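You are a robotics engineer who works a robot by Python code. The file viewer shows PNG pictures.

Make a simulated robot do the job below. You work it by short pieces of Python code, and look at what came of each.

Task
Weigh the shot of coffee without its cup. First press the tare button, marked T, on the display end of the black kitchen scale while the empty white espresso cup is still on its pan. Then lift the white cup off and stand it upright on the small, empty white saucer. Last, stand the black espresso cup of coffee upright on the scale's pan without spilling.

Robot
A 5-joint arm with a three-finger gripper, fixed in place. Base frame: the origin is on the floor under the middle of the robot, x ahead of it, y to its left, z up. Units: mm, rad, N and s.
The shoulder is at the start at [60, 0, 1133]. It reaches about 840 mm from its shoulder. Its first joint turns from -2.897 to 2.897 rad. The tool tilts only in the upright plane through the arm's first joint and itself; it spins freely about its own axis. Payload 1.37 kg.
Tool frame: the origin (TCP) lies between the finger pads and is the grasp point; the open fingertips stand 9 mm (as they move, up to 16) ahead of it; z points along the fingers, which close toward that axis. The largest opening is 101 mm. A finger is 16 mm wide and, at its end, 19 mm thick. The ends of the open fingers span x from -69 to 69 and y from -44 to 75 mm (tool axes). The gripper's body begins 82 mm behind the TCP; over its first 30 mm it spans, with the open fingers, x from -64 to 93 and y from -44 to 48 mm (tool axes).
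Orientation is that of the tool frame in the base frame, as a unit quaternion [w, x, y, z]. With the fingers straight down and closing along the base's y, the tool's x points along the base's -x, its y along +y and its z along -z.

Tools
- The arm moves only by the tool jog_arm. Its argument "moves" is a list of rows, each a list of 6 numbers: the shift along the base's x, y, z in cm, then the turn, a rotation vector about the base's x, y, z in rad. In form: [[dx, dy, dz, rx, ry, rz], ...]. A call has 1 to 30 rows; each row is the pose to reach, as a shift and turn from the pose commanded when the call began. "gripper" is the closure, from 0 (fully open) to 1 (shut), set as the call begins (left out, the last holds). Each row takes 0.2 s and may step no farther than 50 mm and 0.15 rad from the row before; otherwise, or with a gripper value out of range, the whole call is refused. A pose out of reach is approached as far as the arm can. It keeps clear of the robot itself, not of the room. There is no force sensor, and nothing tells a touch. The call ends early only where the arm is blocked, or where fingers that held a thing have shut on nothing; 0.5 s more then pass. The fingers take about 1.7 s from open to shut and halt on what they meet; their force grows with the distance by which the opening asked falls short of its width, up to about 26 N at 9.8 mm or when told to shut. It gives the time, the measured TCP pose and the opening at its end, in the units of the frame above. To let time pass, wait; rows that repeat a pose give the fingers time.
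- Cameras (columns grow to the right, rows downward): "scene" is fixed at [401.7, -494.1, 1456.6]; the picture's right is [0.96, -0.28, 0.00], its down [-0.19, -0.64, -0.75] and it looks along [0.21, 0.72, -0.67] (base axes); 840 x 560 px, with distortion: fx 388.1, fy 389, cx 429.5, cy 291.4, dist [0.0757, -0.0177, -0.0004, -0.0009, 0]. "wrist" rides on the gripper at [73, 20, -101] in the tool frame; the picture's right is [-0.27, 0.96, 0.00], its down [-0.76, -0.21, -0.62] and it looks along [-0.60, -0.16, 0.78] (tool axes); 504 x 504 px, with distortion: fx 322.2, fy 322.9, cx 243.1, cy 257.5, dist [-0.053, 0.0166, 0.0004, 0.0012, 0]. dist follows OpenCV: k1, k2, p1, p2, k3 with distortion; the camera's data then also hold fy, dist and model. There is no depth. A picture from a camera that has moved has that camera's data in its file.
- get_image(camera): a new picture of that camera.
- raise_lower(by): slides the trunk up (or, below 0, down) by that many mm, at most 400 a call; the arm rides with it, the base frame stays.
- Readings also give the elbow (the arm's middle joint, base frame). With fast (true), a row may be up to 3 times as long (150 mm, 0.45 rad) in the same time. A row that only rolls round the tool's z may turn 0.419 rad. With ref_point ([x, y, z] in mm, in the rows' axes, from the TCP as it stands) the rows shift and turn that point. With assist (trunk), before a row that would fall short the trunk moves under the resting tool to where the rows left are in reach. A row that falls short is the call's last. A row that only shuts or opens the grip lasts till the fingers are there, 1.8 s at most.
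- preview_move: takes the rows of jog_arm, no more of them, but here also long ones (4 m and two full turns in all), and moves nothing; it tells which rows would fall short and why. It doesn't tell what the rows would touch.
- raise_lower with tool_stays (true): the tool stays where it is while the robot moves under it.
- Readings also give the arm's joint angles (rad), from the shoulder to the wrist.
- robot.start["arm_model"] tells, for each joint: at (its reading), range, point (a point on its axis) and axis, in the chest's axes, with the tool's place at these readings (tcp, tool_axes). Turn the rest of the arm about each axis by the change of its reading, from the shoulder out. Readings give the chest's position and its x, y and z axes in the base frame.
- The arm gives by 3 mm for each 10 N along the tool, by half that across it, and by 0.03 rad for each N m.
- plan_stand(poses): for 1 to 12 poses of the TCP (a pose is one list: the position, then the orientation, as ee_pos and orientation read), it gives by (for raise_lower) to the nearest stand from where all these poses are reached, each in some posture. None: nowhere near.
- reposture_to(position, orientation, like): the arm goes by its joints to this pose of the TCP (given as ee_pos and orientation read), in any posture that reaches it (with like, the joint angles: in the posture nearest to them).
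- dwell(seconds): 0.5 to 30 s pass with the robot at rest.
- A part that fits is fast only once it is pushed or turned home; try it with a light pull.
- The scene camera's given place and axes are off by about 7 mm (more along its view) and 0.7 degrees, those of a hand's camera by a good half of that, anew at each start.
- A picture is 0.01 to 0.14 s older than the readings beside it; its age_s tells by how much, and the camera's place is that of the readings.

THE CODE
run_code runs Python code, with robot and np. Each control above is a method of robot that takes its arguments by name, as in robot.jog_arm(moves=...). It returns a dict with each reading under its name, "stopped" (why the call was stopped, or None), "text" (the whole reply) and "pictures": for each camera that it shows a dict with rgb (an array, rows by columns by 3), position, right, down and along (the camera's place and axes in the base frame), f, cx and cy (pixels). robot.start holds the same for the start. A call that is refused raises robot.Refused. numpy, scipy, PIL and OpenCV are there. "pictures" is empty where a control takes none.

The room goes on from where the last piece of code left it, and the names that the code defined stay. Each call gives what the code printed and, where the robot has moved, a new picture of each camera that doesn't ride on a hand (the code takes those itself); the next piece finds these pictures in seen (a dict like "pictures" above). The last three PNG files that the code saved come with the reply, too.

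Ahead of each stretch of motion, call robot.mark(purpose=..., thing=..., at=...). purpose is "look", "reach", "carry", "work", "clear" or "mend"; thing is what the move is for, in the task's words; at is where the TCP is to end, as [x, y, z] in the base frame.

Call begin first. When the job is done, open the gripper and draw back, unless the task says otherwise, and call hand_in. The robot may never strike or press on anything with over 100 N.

Request:
begin()

```text
The code runs in /workdir/runs/start0.
clock: 0.0
ee_pos: [294.3, -253.5, 1185.5]
orientation: [0.001, 0.0, 1.0, 0.0]
opening: 98.3
joint angles: [0.824, 0.143, 0.0, 1.716, 0.0, 1.283, -0.824]
elbow: [113.4, -59.5, 1462.4]
trunk travel left (down, up): [-532.0, 58.0]
chest position: [-0.0, 0.9, 1131.2]
chest axes: [[1.0, -0.0004, 0.0006], [0.0004, 1.0, -0.0001], [-0.0006, 0.0001, 1.0]]
at 0 s; pictures: scene
```

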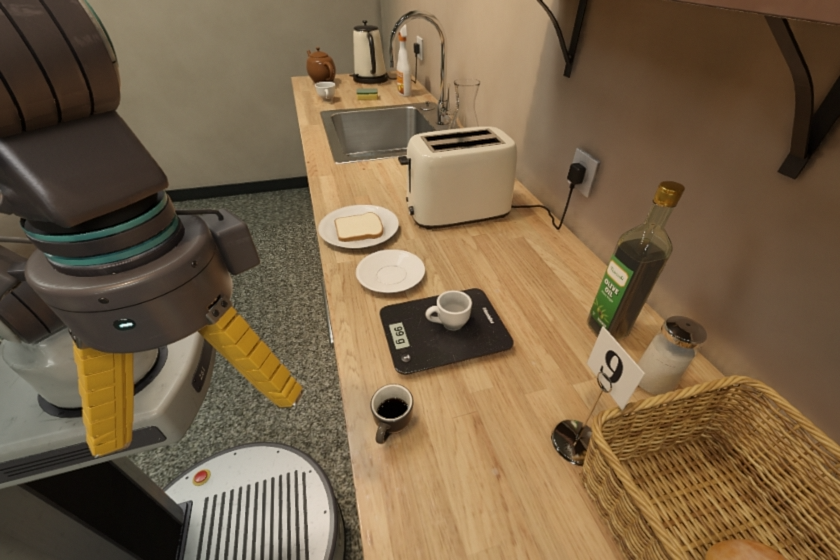

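```python
import json, cv2
from PIL import Image
s=robot.start
for k,v in s.items():
    if k!='pictures': print(k, v)
p=s['pictures']['scene']
print({k:v for k,v in p.items() if k!='rgb'})
w=robot.get_image(camera='wrist')
print(w['text'])
pw=w['pictures']['wrist']
print({k:v for k,v in pw.items() if k!='rgb'})
Image.fromarray(pw['rgb']).resize((1008,1008),Image.LANCZOS).save('w0.png')
Image.fromarray(p['rgb']).crop((320,230,560,460)).resize((1200,1150),Image.LANCZOS).save('s0.png')
```

```text
stopped None
text clock: 0.0
ee_pos: [294.3, -253.5, 1185.5]
orientation: [0.001, 0.0, 1.0, 0.0]
opening: 98.3
joint angles: [0.824, 0.143, 0.0, 1.716, 0.0, 1.283, -0.824]
elbow: [113.4, -59.5, 1462.4]
trunk travel left (down, up): [-532.0, 58.0]
chest position: [-0.0, 0.9, 1131.2]
chest axes: [[1.0, -0.0004, 0.0006], [0.0004, 1.0, -0.0001], [-0.0006, 0.0001, 1.0]]
clock 0.0
ee_pos [294.3, -253.5, 1185.5]
orientation [0.001, 0.0, 1.0, 0.0]
opening 98.3
joint angles [0.824, 0.143, 0.0, 1.716, 0.0, 1.283, -0.824]
elbow [113.4, -59.5, 1462.4]
trunk travel left (down, up) [-532.0, 58.0]
chest position [-0.0, 0.9, 1131.2]
chest axes [[1.0, -0.0004, 0.0006], [0.0004, 1.0, -0.0001], [-0.0006, 0.0001, 1.0]]
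arm_model {'at': [0.82414, 0.14259, 0.0, 1.71601, 0.0, 1.28299, -0.8238], 'range': [[-2.86234, 2.86234], [-1.46608, 2.05949], [0.0, 0.0], [0.03491, 2.56563], [0.0, 0.0], [-2.00713, 2.00713], [-3.00197, 3.00197]], 'point': [[60.6, -0.1, -156.3], [60.7, -0.2, 0.0], [70.5, -10.7, 100.3], [117.0, -60.9, 329.4], [178.6, -127.4, 339.0], [295.2, -253.4, 288.1], [295.1, -253.4, 218.1]], 'axis': [[-0.0006, 0.0001, -1.0], [0.734, 0.6792, -0.0003], [0.0, 0.0, 0.0], [0.734, 0.6792, -0.0003], [0.0, 0.0, 0.0], [0.734, 0.6792, -0.0003], [-0.0005, 0.0001, -1.0]], 'slides': [False, False, False, False, False, False, False], 'tcp': [295.0, -253.4, 53.2], 'tool_axes': [[-1.0, 0.0004, 0.0005], [0.0004, 1.0, 0.0001], [-0.0005, 0.0001, -1.0]]}
{'position': array([ 401.7, -494.1, 1456.6]), 'right': array([ 0.9592, -0.2828,  0.    ]), 'down': array([-0.1885, -0.6392, -0.7456]), 'along': array([ 0.2108,  0.7152, -0.6664]), 'f': 388.1, 'cx': 429.5, 'cy': 291.4, 'fy': 389.0, 'dist': array([ 0.0757, -0.0177, -0.0004, -0.0009,  0.    ]), 'model': 'radial', 'age_s': 0.042}
taken
{'position': array([ 219.8, -233. , 1286.1]), 'right': array([2.659e-01, 9.640e-01, 7.000e-04]), 'down': array([ 0.7548, -0.2086,  0.622 ]), 'along': array([ 0.5998, -0.1648, -0.783 ]), 'f': 322.2, 'cx': 243.1, 'cy': 257.5, 'fy': 322.9, 'dist': array([-0.053 ,  0.0166,  0.0004,  0.0012,  0.    ]), 'model': 'radial', 'age_s': 0.043}
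at 0 s; pictures: w0.png, s0.png
```

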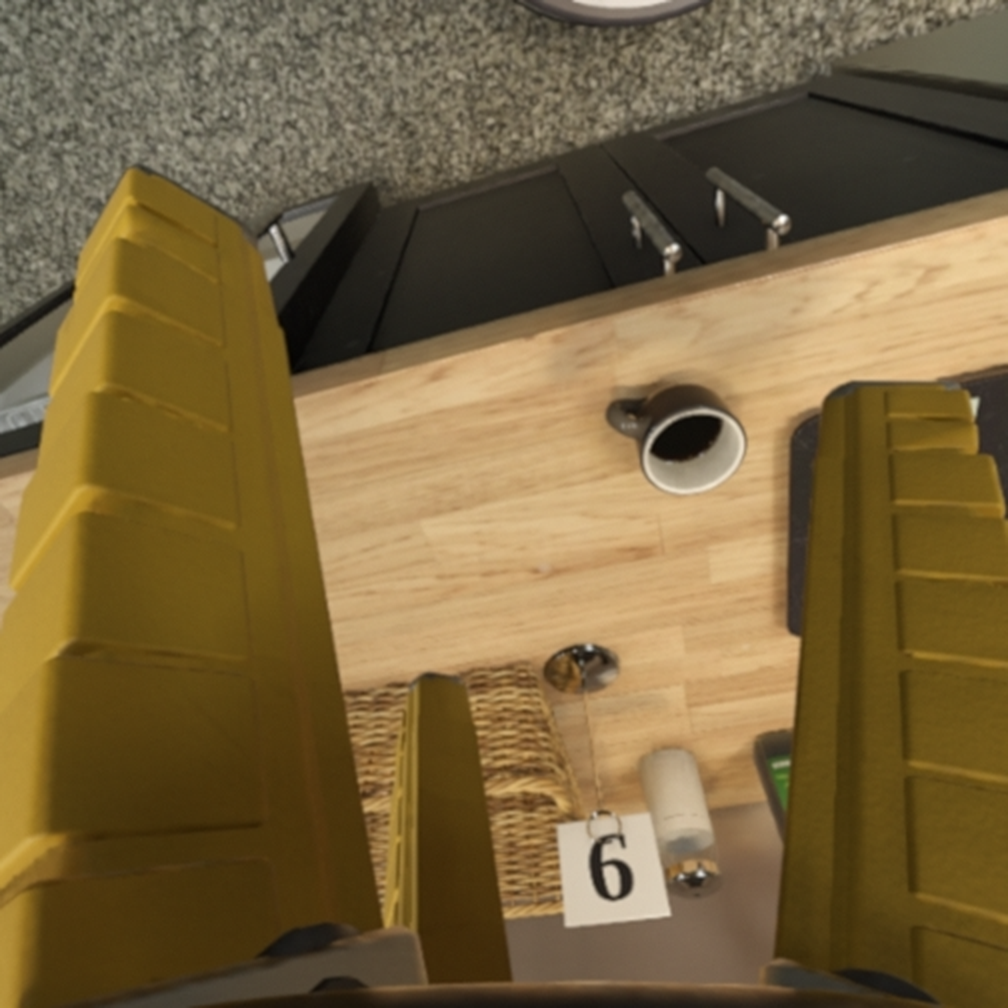

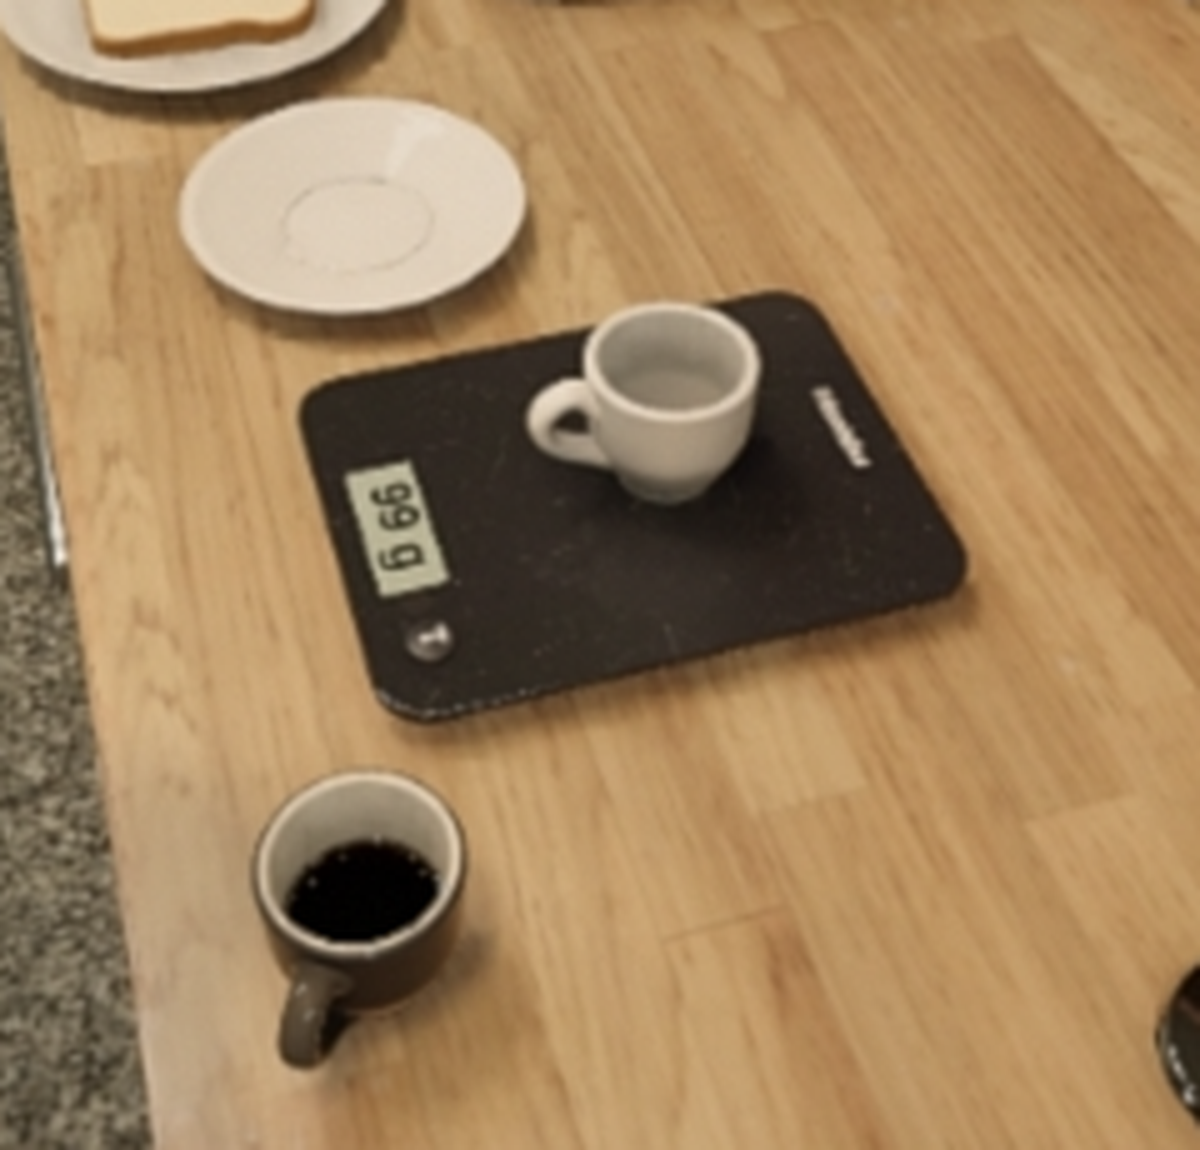

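```python
from scipy.spatial.transform import Rotation as Rot
from scipy.optimize import least_squares
def K(p): return np.array([[p['f'],0,p['cx']],[0,p['fy'],p['cy']],[0,0,1.]])
def Rm(p):
    M=np.array([p['right'],p['down'],p['along']]); u,_,vt=np.linalg.svd(M); return u@vt
def ray(p,uv):
    n=cv2.undistortPoints(np.array([[uv]],float),K(p),np.array(p['dist']))[0,0]
    d=Rm(p).T@np.array([n[0],n[1],1]); return np.array(p['position'],float),d/np.linalg.norm(d)
def onz(p,uv,z):
    o,d=ray(p,uv); return o+d*(z-o[2])/d[2]
def proj(p,P):
    P=np.atleast_2d(np.array(P,float)); c=(P-p['position'])@Rm(p).T
    return cv2.projectPoints(c,np.zeros(3),np.zeros(3),K(p),np.array(p['dist']))[0][:,0]
def tri(obs):
    A=np.zeros((3,3));b=np.zeros(3);R=[]
    for p,uv in obs:
        o,d=ray(p,uv);M=np.eye(3)-np.outer(d,d);A+=M;b+=M@o;R.append((o,M))
    X=np.linalg.solve(A,b); return X,[round(float(np.linalg.norm(M@(X-o))),1) for o,M in R]
def crop(p,box,sc,name,pts=None,grid=10):
    x0,y0,x1,y1=box
    im=cv2.resize(p['rgb'][y0:y1,x0:x1],None,fx=sc,fy=sc,interpolation=cv2.INTER_CUBIC).copy()
    if grid:
        for x in range((x0//grid+1)*grid,x1,grid):
            X=int((x-x0+.5)*sc); cv2.line(im,(X,0),(X,8),(0,255,255),1); cv2.putText(im,str(x),(X-14,22),0,.4,(0,255,255),1)
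        for y in range((y0//grid+1)*grid,y1,grid):
            Y=int((y-y0+.5)*sc); cv2.line(im,(0,Y),(8,Y),(0,255,255),1); cv2.putText(im,str(y),(10,Y+4),0,.4,(0,255,255),1)
    if pts is not None:
        for u,v in pts: cv2.circle(im,(int(round((u-x0+.5)*sc-.5)),int(round((v-y0+.5)*sc-.5))),2,(255,0,0),-1)
    Image.fromarray(im).save(name)
p0=p; pw0=pw
crop(p0,(360,375,430,455),12,'a.png')
crop(pw0,(295,180,385,260),12,'b.png')
crop(p0,(415,280,485,345),14,'c.png')
print(tri([(p0,(391.5,402.1)),(pw0,(346,224))]))
print(tri([(p0,(572,440)),(pw0,(291,334))]))
print(tri([(p0,(684,327)),(pw0,(347,440))]))
```

```text
(array([ 440.65389939, -176.01789602,  969.99966817]), [6.2, 6.2])
(array([ 680.62523633, -277.65377554,  922.99340597]), [6.5, 6.5])
(array([ 865.76027876, -217.444413  , 1038.50385792]), [3.8, 3.8])
at 0 s; pictures: a.png, b.png, c.png
```

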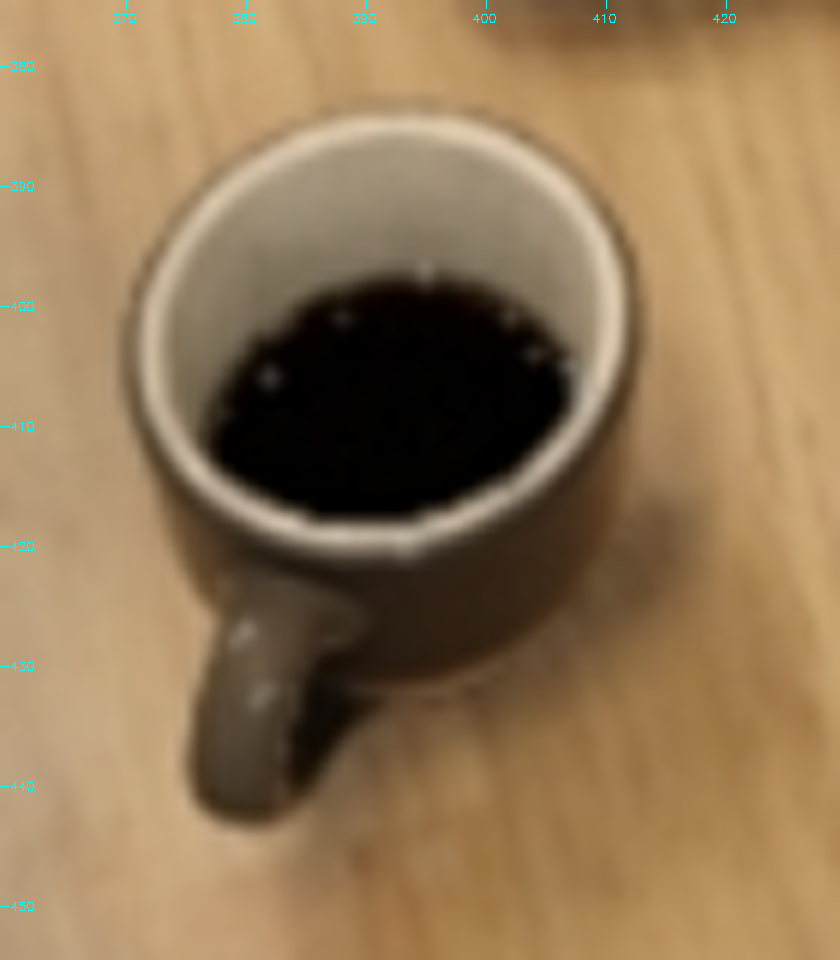

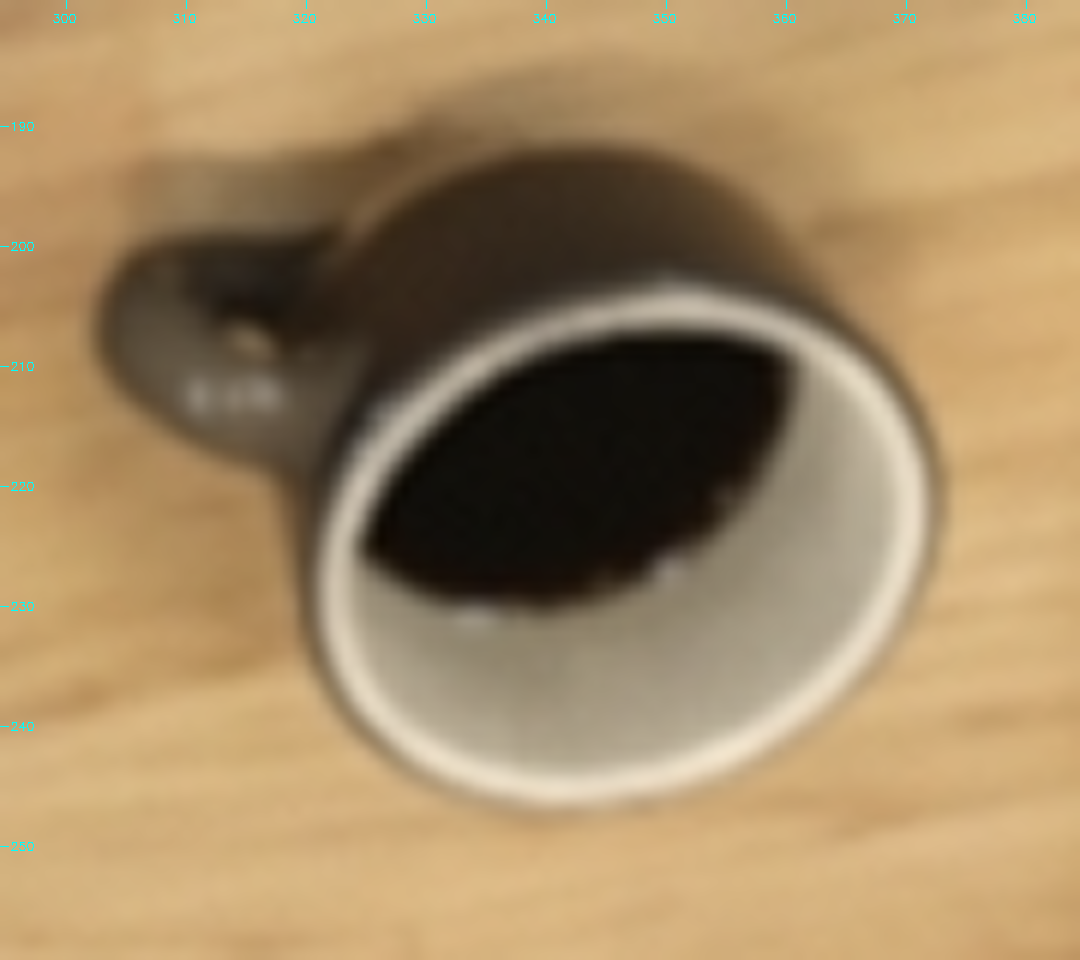

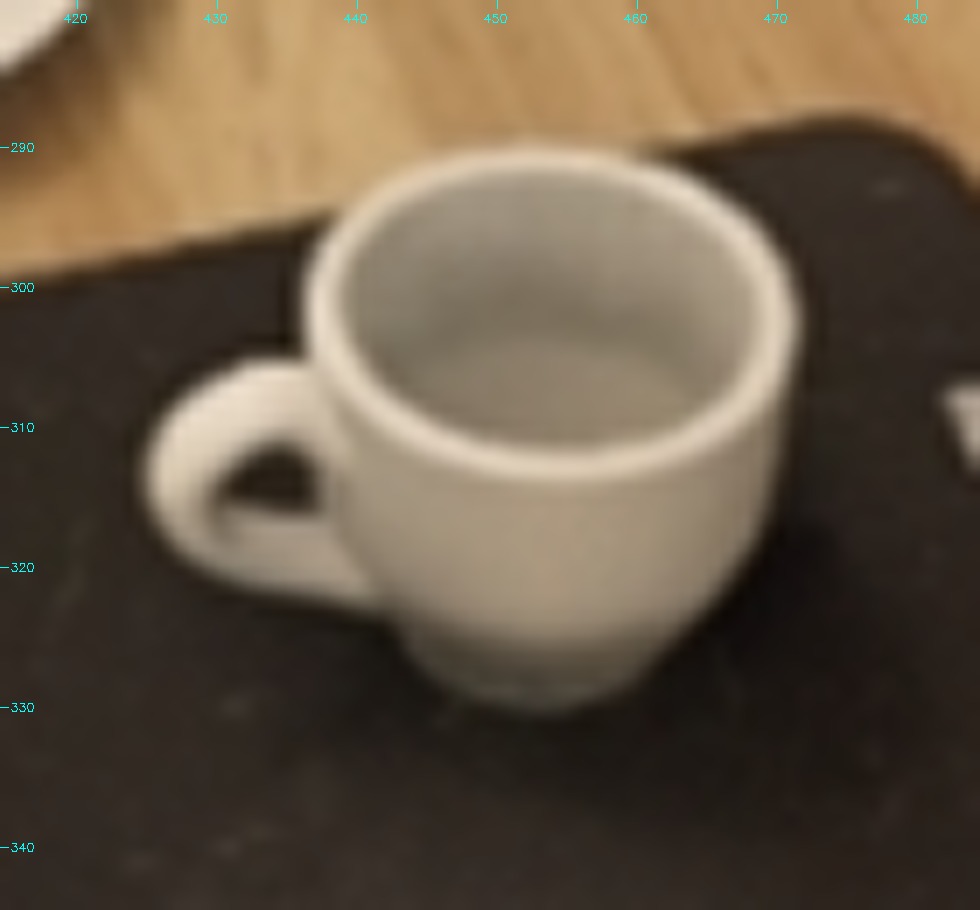

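```python
for n,uv,z in [('btn',(405.6,357.6),935),('wcup',(453.8,301.6),985),('saucer',(390.3,270.5),930),('well',(391.3,274.3),920),('c1',(378,308),935),('c2',(480,285),935),('c3',(515,346),935),('c4',(398,375),935),('whandle',(425,312),968),('bhandle',(379.5,441),955)]:
    print(n,onz(p0,uv,z).round(1))
crop(p0,(50,280,320,480),4,'a.png',grid=20)
crop(p0,(380,315,440,380),16,'b.png')
Image.fromarray(p0['rgb']).resize((1680,1120),Image.LANCZOS).save('c.png')
```

```text
btn [480.6 -83.6 935. ]
wcup [584.5 -26.1 985. ]
saucer [506.1 160.  930. ]
well [507.4 158.8 920. ]
c1 [458.3  47.8 935. ]
c2 [671.7  55.2 935. ]
c3 [ 669.  -112.5  935. ]
c4 [ 460.4 -114.5  935. ]
whandle [533.  -20.2 968. ]
bhandle [ 410.8 -225.8  955. ]
at 0 s; pictures: a.png, b.png, c.png
```

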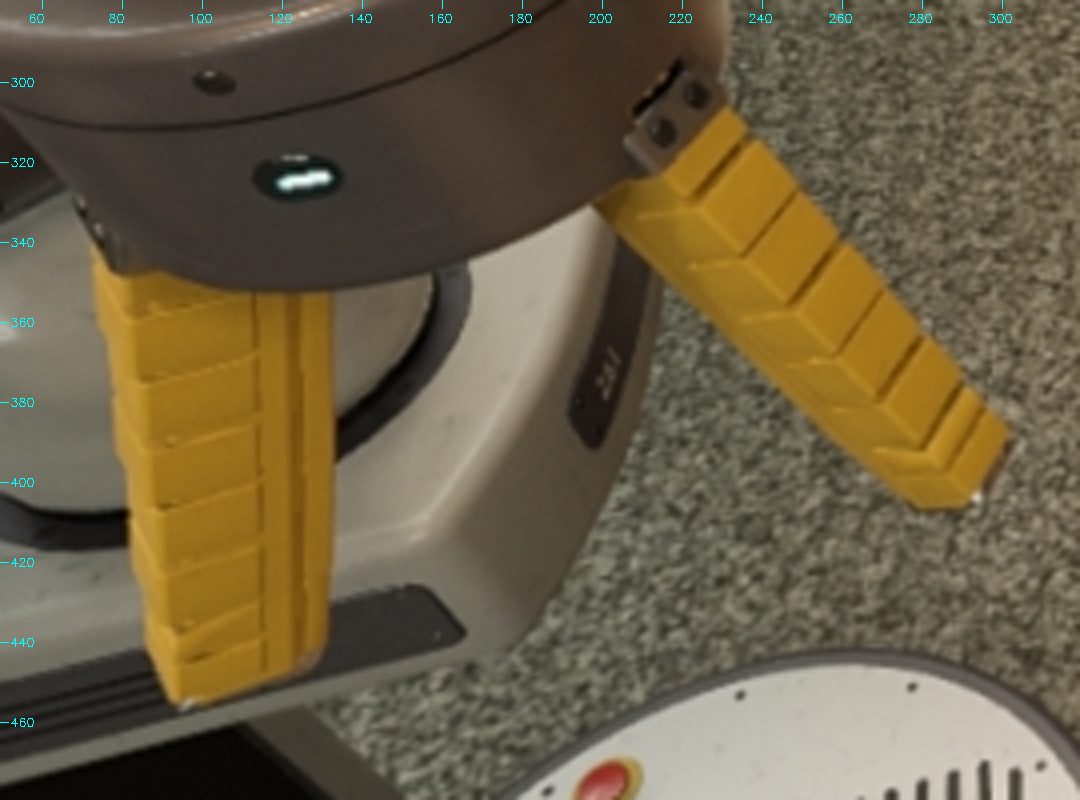

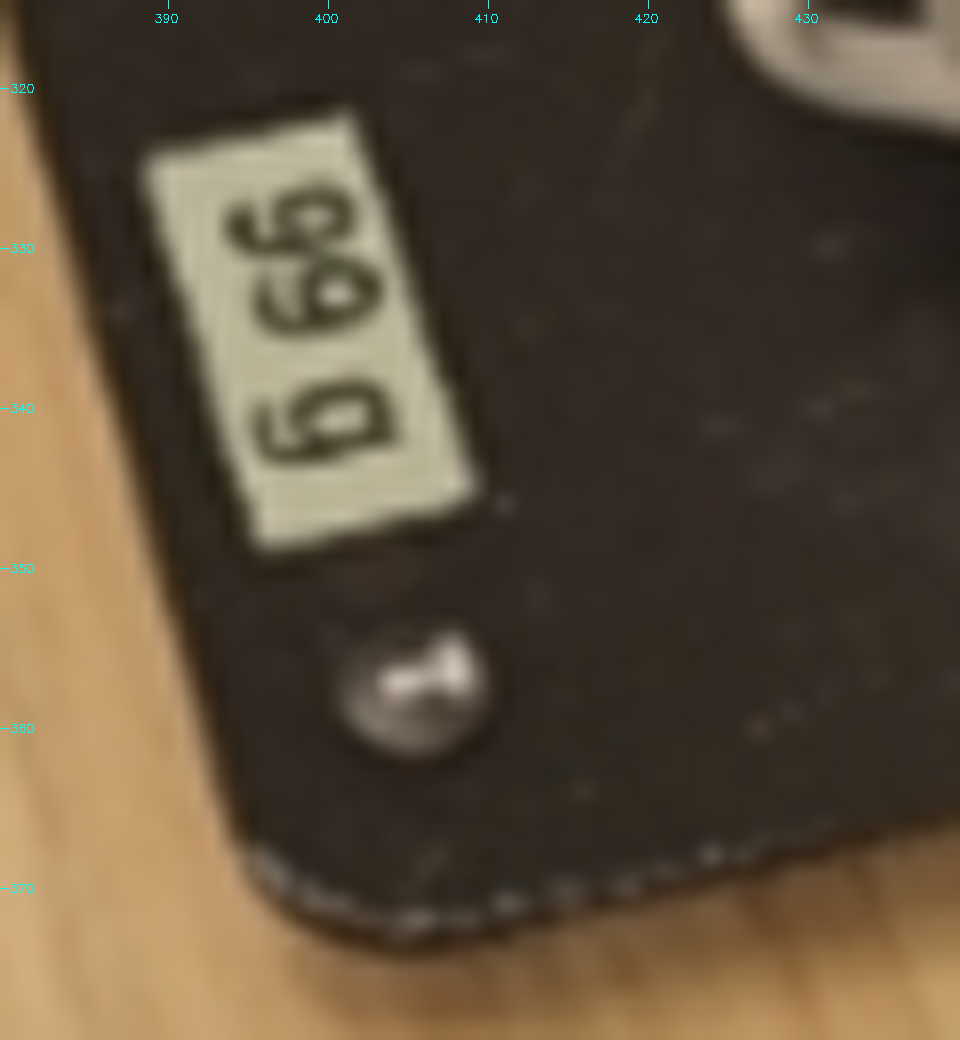

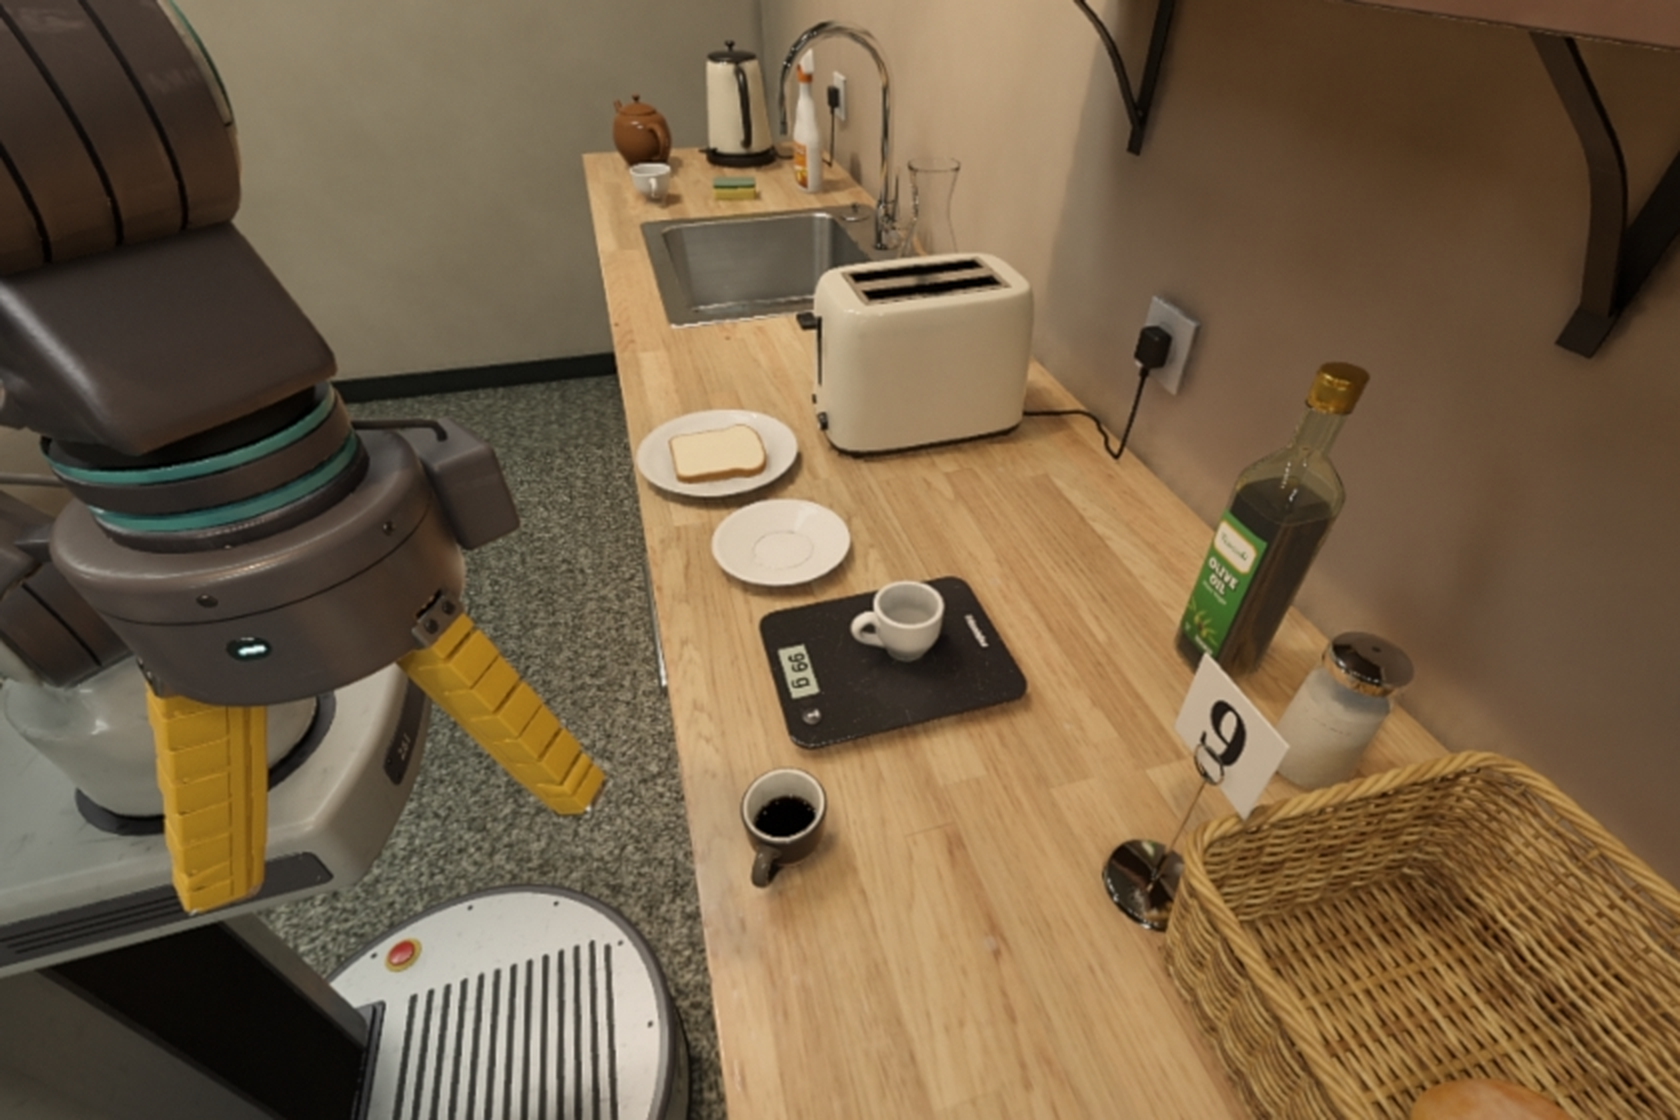

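```python
R0=np.array([[-1,0,0],[0,1,0],[0,0,-1.]])
def Rq(q): return Rot.from_quat([q[1],q[2],q[3],q[0]]).as_matrix()
Rt0=Rq(s['orientation']); 
camR_t=Rm(pw0)@Rt0; camp_t=Rt0.T@(pw0['position']-np.array(s['ee_pos']))
print(camR_t,camp_t)
def Ry(yaw): return Rot.from_euler('z',yaw,degrees=True).as_matrix()@R0
def vcam(pos,yaw):
    R=Ry(yaw); M=camR_t@R.T; q=dict(pw0); q['position']=np.array(pos)+R@camp_t; q['right'],q['down'],q['along']=M; return q
pts=dict(btn=(480,-84,935),wc=(584,-26,985),sa=(506,160,925),bc=(440,-176,970))
for pos,yaw in [((400,-120,1080),22),((420,-100,1070),22),((420,-100,1090),25),((430,-90,1060),25)]:
    print(pos,yaw,{k:proj(vcam(pos,yaw),v)[0].round() for k,v in pts.items()})
cmd=dict(pos=np.array(s['ee_pos'],float),yaw=0.)
from scipy.interpolate import CubicSpline, PchipInterpolator
def plan(wps,vmax=30,wmax=6.5,nmin=3,rad=25):
    # wps: [(pos,yaw)], rounded corners, eased speed; vmax mm per row
    P=[np.r_[cmd['pos'],cmd['yaw']]]+[np.r_[np.array(a,float),b] for a,b in wps]
    D=[P[0]]
    for i in range(1,len(P)-1):
        a,b,c=P[i-1],P[i],P[i+1]; la=np.linalg.norm((b-a)[:3]); lc=np.linalg.norm((c-b)[:3])
        A=b+(a-b)*min(rad/la,.5); C=b+(c-b)*min(rad/lc,.5)
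        for t in np.linspace(0,1,15): D.append((1-t)**2*A+2*t*(1-t)*b+t*t*C)
    D.append(P[-1]); D=np.array(D); d=np.diff(D,axis=0)
    L=np.r_[0,np.cumsum(np.maximum(np.linalg.norm(d[:,:3],axis=1)/vmax,abs(d[:,3])/wmax)+1e-9)]
    n=max(nmin,int(np.ceil(L[-1]*1.5))); assert n<=30,n
    t=np.arange(1,n+1)/n; u=(3*t*t-2*t**3)*L[-1]
    Q=np.array([np.interp(u,L,D[:,k]) for k in range(4)]).T
    return [[*((q[:3]-cmd['pos'])/10).tolist(),0.,0.,float(np.radians(q[3]-cmd['yaw']))] for q in Q],P[-1]
def go(wps,gripper=None,**k):
    rows,e=plan(wps,**k)
    r=robot.jog_arm(moves=rows,**({} if gripper is None else dict(gripper=gripper)))
    cmd['pos']=e[:3].copy(); cmd['yaw']=float(e[3]); print(r['text']); return r
def quat(yaw):
    q=Rot.from_matrix(Ry(yaw)).as_quat(); return [q[3],q[0],q[1],q[2]]
print(robot.plan_stand(poses=[[445,-80,945]+quat(24),[584,-26,965]+quat(24),[584,-26,1040]+quat(24),[506,160,945]+quat(24),[440,-176,945]+quat(-38)])['text'])
print(robot.preview_move(moves=plan([((420,-100,1075),24)])[0])['text'])
```

```text
[[-2.65862063e-01  9.64011063e-01 -1.81872968e-04]
 [-7.55966576e-01 -2.08603086e-01 -6.20483109e-01]
 [-5.98190521e-01 -1.64825430e-01  7.84219790e-01]] [  74.2986512    20.5        -100.74879865]
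(400, -120, 1080) 22 {'btn': array([272., 228.]), 'wc': array([315., 348.]), 'sa': array([494., 267.]), 'bc': array([161., 197.])}
(420, -100, 1070) 22 {'btn': array([254., 213.]), 'wc': array([302., 343.]), 'sa': array([493., 256.]), 'bc': array([126., 174.])}
(420, -100, 1090) 25 {'btn': array([250., 202.]), 'wc': array([289., 328.]), 'sa': array([471., 254.]), 'bc': array([133., 157.])}
(430, -90, 1060) 25 {'btn': array([240., 207.]), 'wc': array([285., 346.]), 'sa': array([484., 263.]), 'bc': array([102., 157.])}
by: 0.0
every row is in reach
at 0 s; pictures: scene
```

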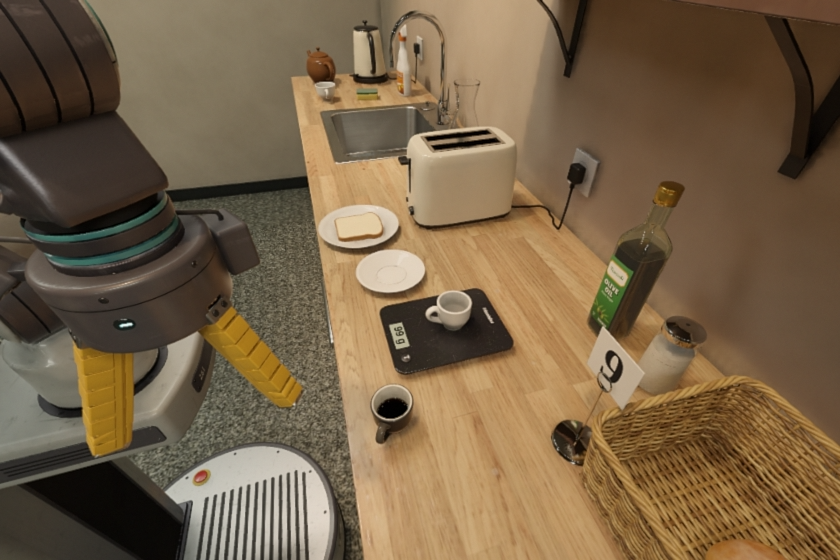

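```python
robot.mark(purpose='reach',thing='tare button of the black kitchen scale',at=[445,-80,960])
r1=go([((415,-105,1060),24)],vmax=40)
pw1=robot.get_image(camera='wrist')['pictures']['wrist']; p1=robot.get_image(camera='scene')['pictures']['scene']
print({k:v for k,v in pw1.items() if k!='rgb'})
crop(pw1,(0,0,504,504),2,'a.png',grid=50)
```

```text
clock: 2.4
ee_pos: [414.4, -102.7, 1058.8]
orientation: [0.0, -0.207, 0.978, 0.0]
opening: 98.3
joint angles: [0.284, 0.344, 0.0, 1.932, 0.0, 0.867, -0.703]
elbow: [200.1, -41.6, 1439.4]
joints allow a turn about the tool's z of: [3.665, -2.269]
trunk travel left (down, up): [-532.0, 58.0]
chest position: [0.5, 1.2, 1131.2]
chest axes: [[1.0, 0.0, 0.0002], [0.0, 1.0, -0.0004], [-0.0002, 0.0004, 1.0]]
{'position': array([ 338.8, -115.2, 1159.8]), 'right': array([-1.494e-01,  9.888e-01,  4.000e-04]), 'down': array([0.7774, 0.1172, 0.618 ]), 'along': array([ 0.6109,  0.0927, -0.7863]), 'f': 322.2, 'cx': 243.1, 'cy': 257.5, 'fy': 322.9, 'dist': array([-0.053 ,  0.0166,  0.0004,  0.0012,  0.    ]), 'model': 'radial', 'age_s': 0.037}
at 2 s; pictures: scene, a.png
```

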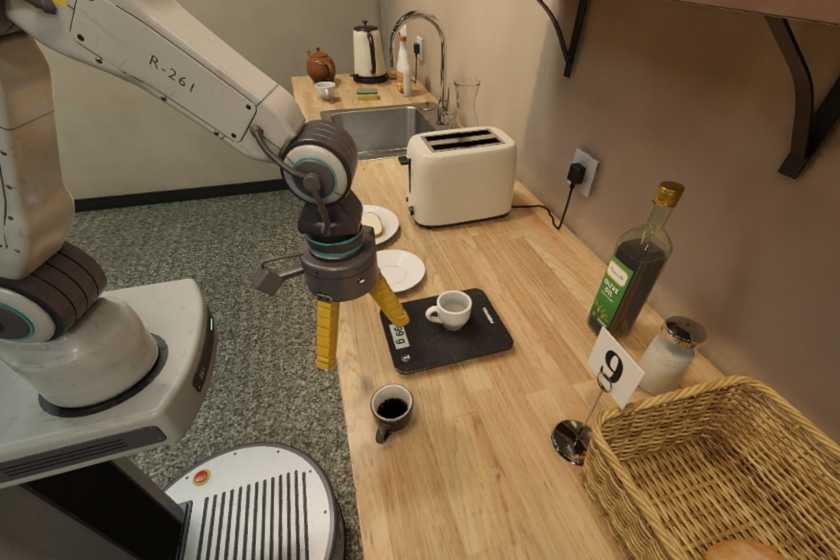

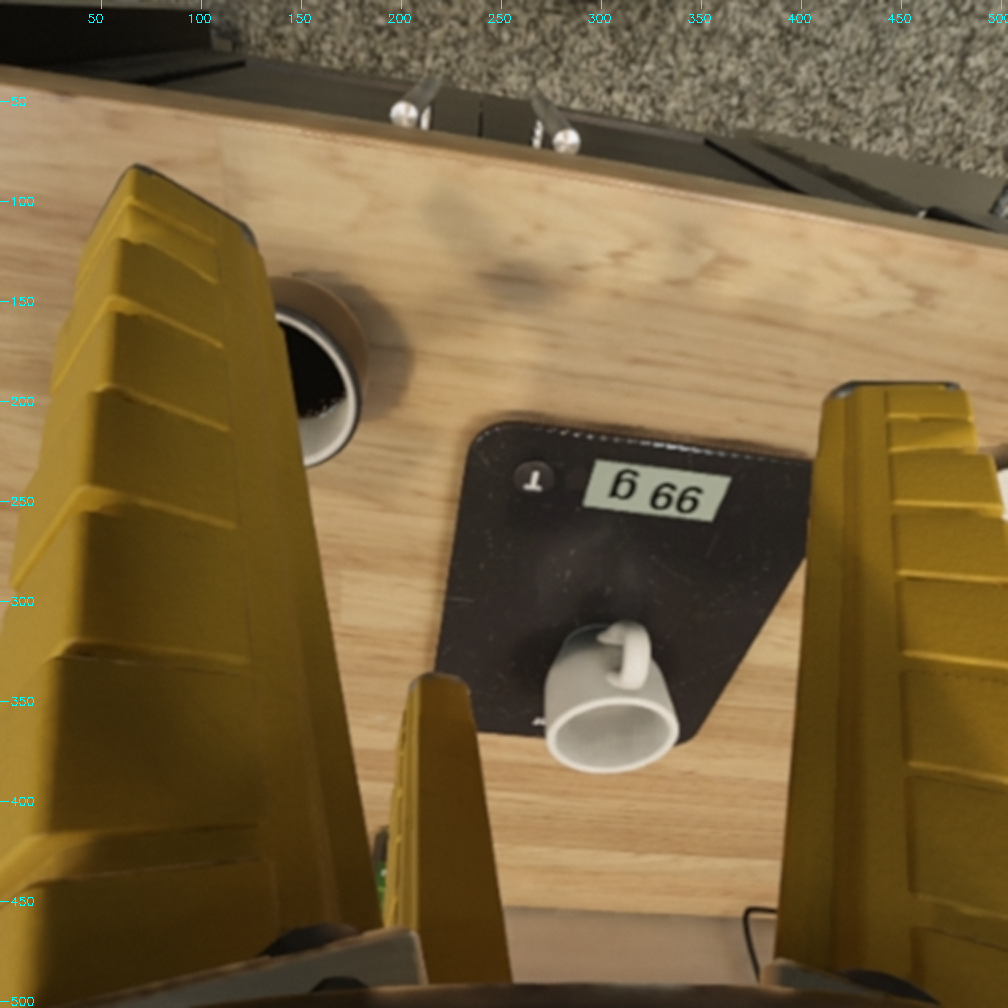

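```python
crop(pw1,(225,200,385,280),7,'a.png')
crop(pw1,(255,300,355,395),10,'b.png')
crop(p1,(300,270,420,380),9,'c.png')
```

```text
at 2 s; pictures: a.png, b.png, c.png
```

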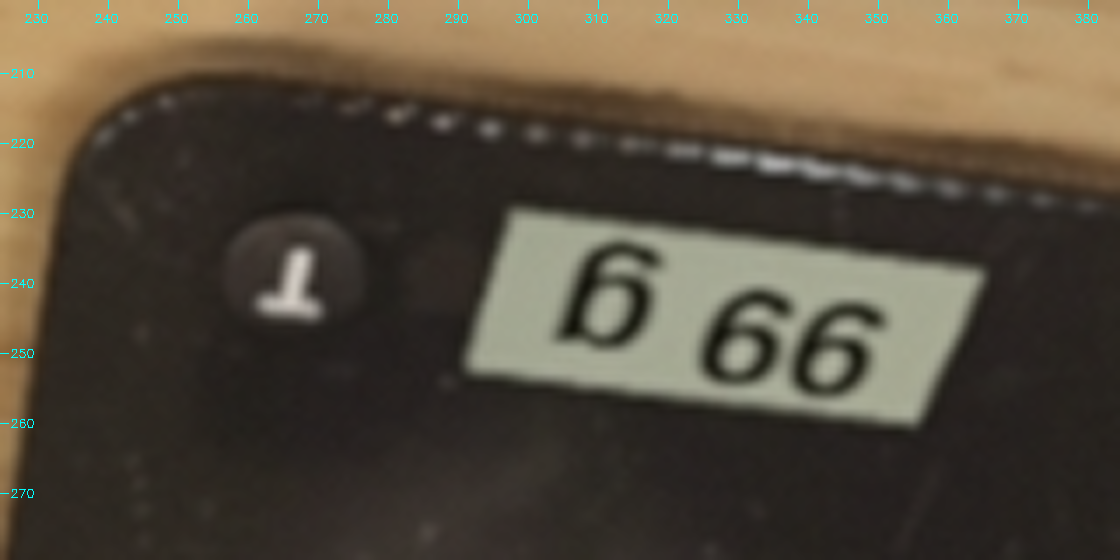

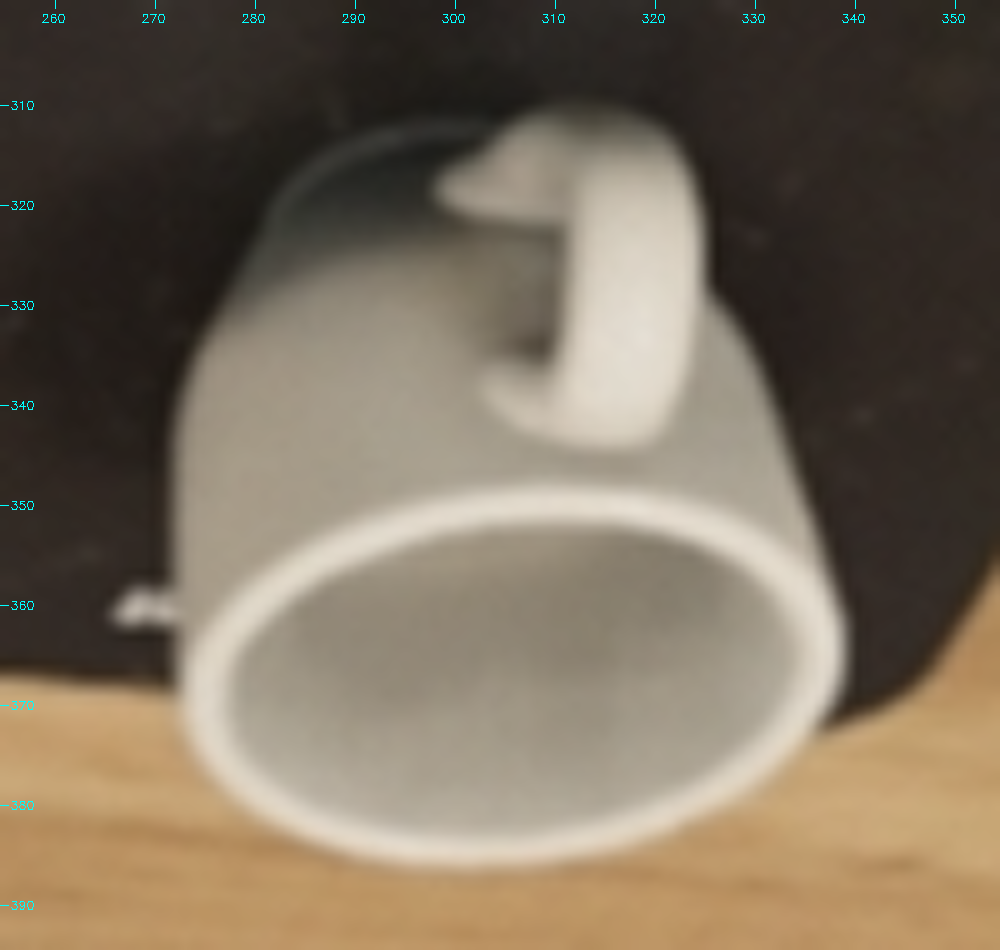

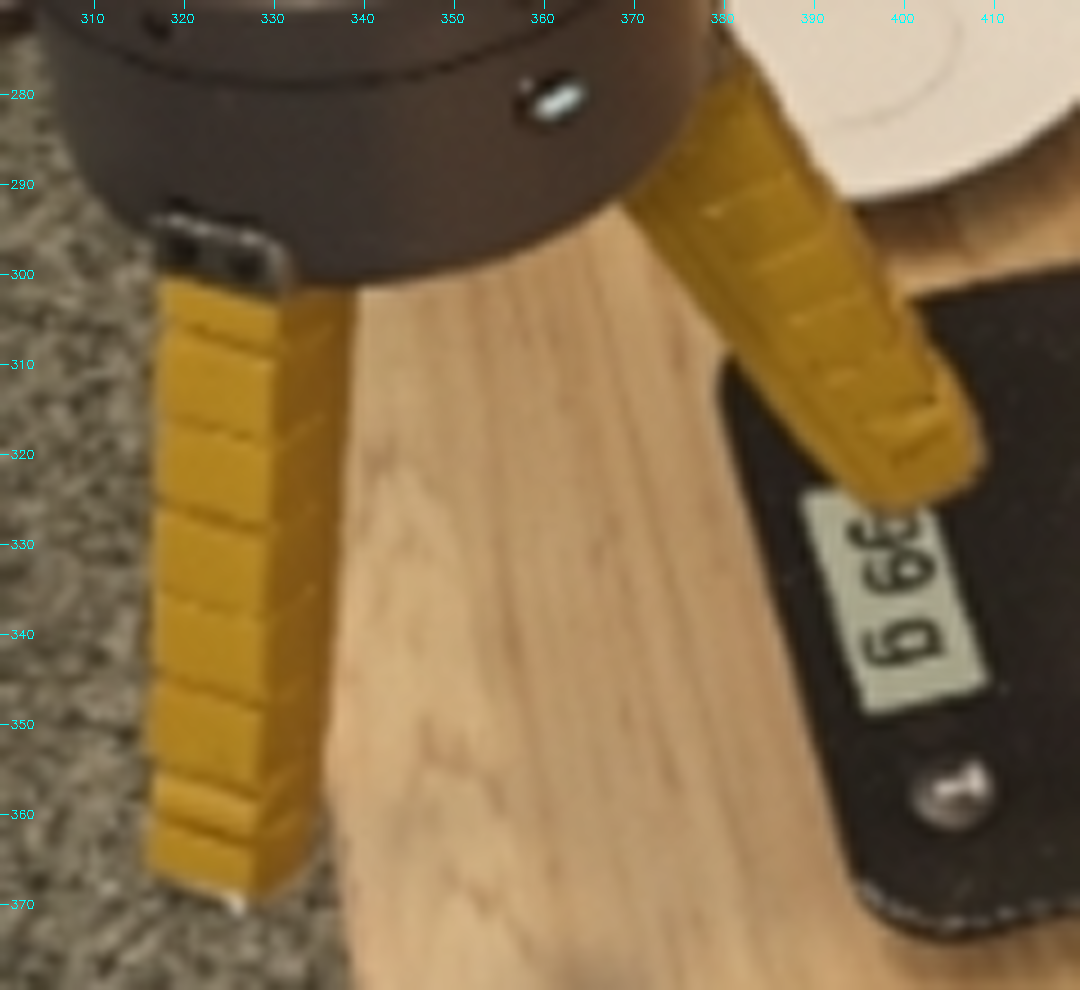

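```python
def ortho(p,z,xr=(360,800),yr=(-400,260),res=1.):
    xs=np.arange(xr[0],xr[1],res); ys=np.arange(yr[1],yr[0],-res)
    X,Y=np.meshgrid(xs,ys); P=np.c_[X.ravel(),Y.ravel(),np.full(X.size,float(z))]
    uv=proj(p,P).astype(np.float32)
    return cv2.remap(p['rgb'],uv[:,0].reshape(X.shape),uv[:,1].reshape(X.shape),cv2.INTER_CUBIC)
print(tri([(p0,(405.8,356.8)),(pw1,(266,239.5))]))
print(tri([(p0,(453.8,301.6)),(pw1,(305.5,367))]))
print(tri([(pw0,(336,126)),(pw1,(202,56.5))]))
print(tri([(pw0,(390,112)),(pw1,(283,70))]))
Image.fromarray(np.hstack([ortho(q,910) for q in (p0,pw0,pw1)])).save('a.png')
```

```text
(array([485.55190558, -76.22004147, 934.89397481]), [5.9, 5.9])
(array([585.81553355, -22.82980037, 987.99900618]), [4.6, 4.6])
(array([ 376.35506907, -145.7737078 ,  840.01369635]), [0.7, 0.7])
(array([376.00168572, -74.91398469, 841.30683675]), [0.7, 0.7])
at 2 s; pictures: a.png
```

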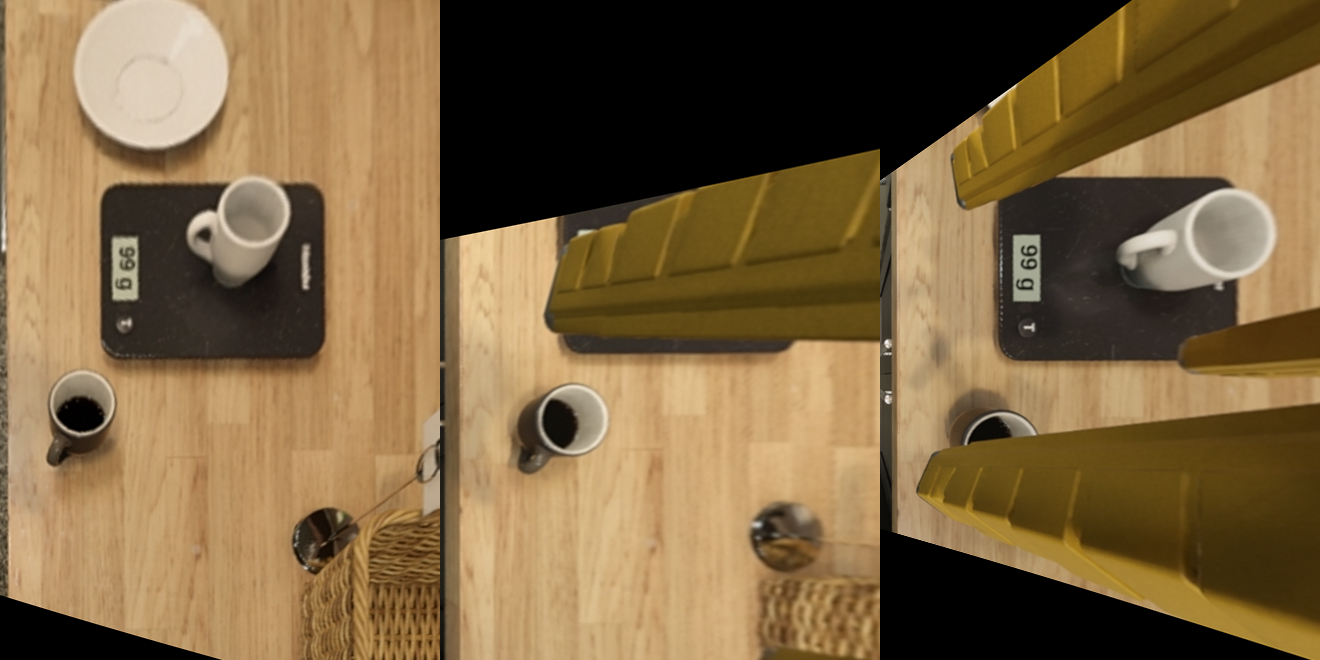

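```python
from scipy.ndimage import map_coordinates, gaussian_filter
def gray(p): return p['rgb'].astype(float).mean(2)
def ridge(p,C,r,angs=None,span=4):
    g=gray(p); out=[]
    for a in (np.radians(np.arange(0,360,12)) if angs is None else np.radians(angs)):
        rr=np.linspace(r-span,r+span,41); P=np.c_[C[0]+rr*np.cos(a),C[1]+rr*np.sin(a),np.full(41,C[2])]
        uv=proj(p,P); v=map_coordinates(g,[uv[:,1],uv[:,0]],order=3); v=gaussian_filter(v,2); i=v.argmax()
        if 0<i<40: out.append(uv[i])
    return np.array(out)
rims={'bc':[('s0',ridge(p0,onz(p0,(391.5,401.8),970),29)),('w0',ridge(pw0,onz(pw0,(346.3,225.8),970),29)),('w1',ridge(pw1,onz(pw0,(346.3,225.8),970),29,angs=np.arange(30,140,10),span=5))],
      'wc':[('s0',ridge(p0,onz(p0,(453.8,301.4),988),29)),('w1',ridge(pw1,onz(pw1,(305.5,368.5),988),29))]}
def fmask(p):
    h=cv2.cvtColor(p['rgb'],cv2.COLOR_RGB2HSV); return h
def woodmatch(pa,pb,z=915,half=22,srch=22):
    A=ortho(pa,z);B=ortho(pb,z)
    def prep(I):
        h=cv2.cvtColor(I,cv2.COLOR_RGB2HSV); m=(h[...,1]>55)&(h[...,1]<150)&(h[...,2]>125)
        g=np.log(I.astype(np.float32).mean(2)+1); return gaussian_filter(g,1.2)-gaussian_filter(g,6),cv2.erode(m.astype(np.uint8),np.ones((13,13)))
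    a,ma=prep(A);b,mb=prep(B);out=[]
    for y in range(half+srch,660-half-srch,22):
        for x in range(half+srch,440-half-srch,22):
            if ma[y-half:y+half,x-half:x+half].min()==0: continue
            c=cv2.matchTemplate(b[y-half-srch:y+half+srch,x-half-srch:x+half+srch],a[y-half:y+half,x-half:x+half],cv2.TM_CCOEFF_NORMED)
            j,i=np.unravel_index(c.argmax(),c.shape)
            if c.max()<.72 or min(i,j)==0 or max(i,j)==2*srch: continue
            X,Y=x+i-srch,y+j-srch
            if mb[Y-half:Y+half,X-half:X+half].min()==0: continue
            dx=.5*(c[j,i-1]-c[j,i+1])/(c[j,i-1]-2*c[j,i]+c[j,i+1]); dy=.5*(c[j-1,i]-c[j+1,i])/(c[j-1,i]-2*c[j,i]+c[j+1,i])
            out.append((proj(pa,[360+x,260-y,z])[0],proj(pb,[360+X+dx,260-Y-dy,z])[0],(360+x,260-y),(round(X+dx-x,1),round(-(Y+dy-y),1)),round(float(c.max()),2)))
    return out
IM={'s0':p0,'s1':p1,'w0':pw0,'w1':pw1}
wood=[]
for a,b in [('s0','w0'),('s0','w1'),('w0','w1')]:
    m=woodmatch(IM[a],IM[b]); print(a,b,len(m),[(q[2],tuple(map(float,q[3]))) for q in m][::3])
    wood+=[(a,q[0],b,q[1]) for q in m]
crop(pw1,(120,130,350,400),4,'a.png',pts=np.vstack([rims['bc'][2][1],rims['wc'][1][1]]),grid=20)
crop(p0,(360,280,480,450),6,'b.png',pts=np.vstack([rims['bc'][0][1],rims['wc'][0][1]]),grid=20)
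crop(pw1,(40,60,504,370),3,'c.png',grid=20)
```

```text
s0 w0 77 [((426, -4), (11.2, -3.9)), ((404, -48), (10.9, 12.0)), ((734, -136), (15.2, 10.9)), ((602, -158), (13.0, 10.6)), ((668, -158), (13.8, 10.3)), ((734, -158), (15.1, 10.6)), ((602, -180), (12.9, 10.4)), ((668, -180), (13.8, 10.1)), ((734, -180), (14.9, 10.0)), ((602, -202), (12.8, 10.1)), ((668, -202), (13.7, 10.0)), ((536, -224), (12.0, 9.8)), ((602, -224), (12.8, 9.8)), ((492, -246), (11.1, 9.7)), ((558, -246), (12.2, 9.5)), ((624, -246), (12.9, 9.0)), ((448, -268), (10.6, 9.6)), ((514, -268), (11.4, 9.0)), ((426, -290), (10.2, 9.7)), ((492, -290), (11.0, 9.4)), ((404, -312), (10.3, 11.2)), ((470, -312), (10.8, 9.2)), ((536, -312), (11.5, 8.8)), ((602, -312), (12.3, 8.8)), ((536, -334), (11.4, 8.2)), ((602, -334), (12.2, 8.8))]
s0 w1 13 [((734, 128), (11.2, -0.3)), ((734, 84), (11.4, 11.4)), ((426, -4), (9.3, 10.9)), ((404, -48), (9.0, 10.9)), ((426, -70), (9.2, 11.6))]
w0 w1 4 [((426, -26), (-2.0, -1.0)), ((580, -136), (-2.8, 0.7))]
at 2 s; pictures: a.png, b.png, c.png
```

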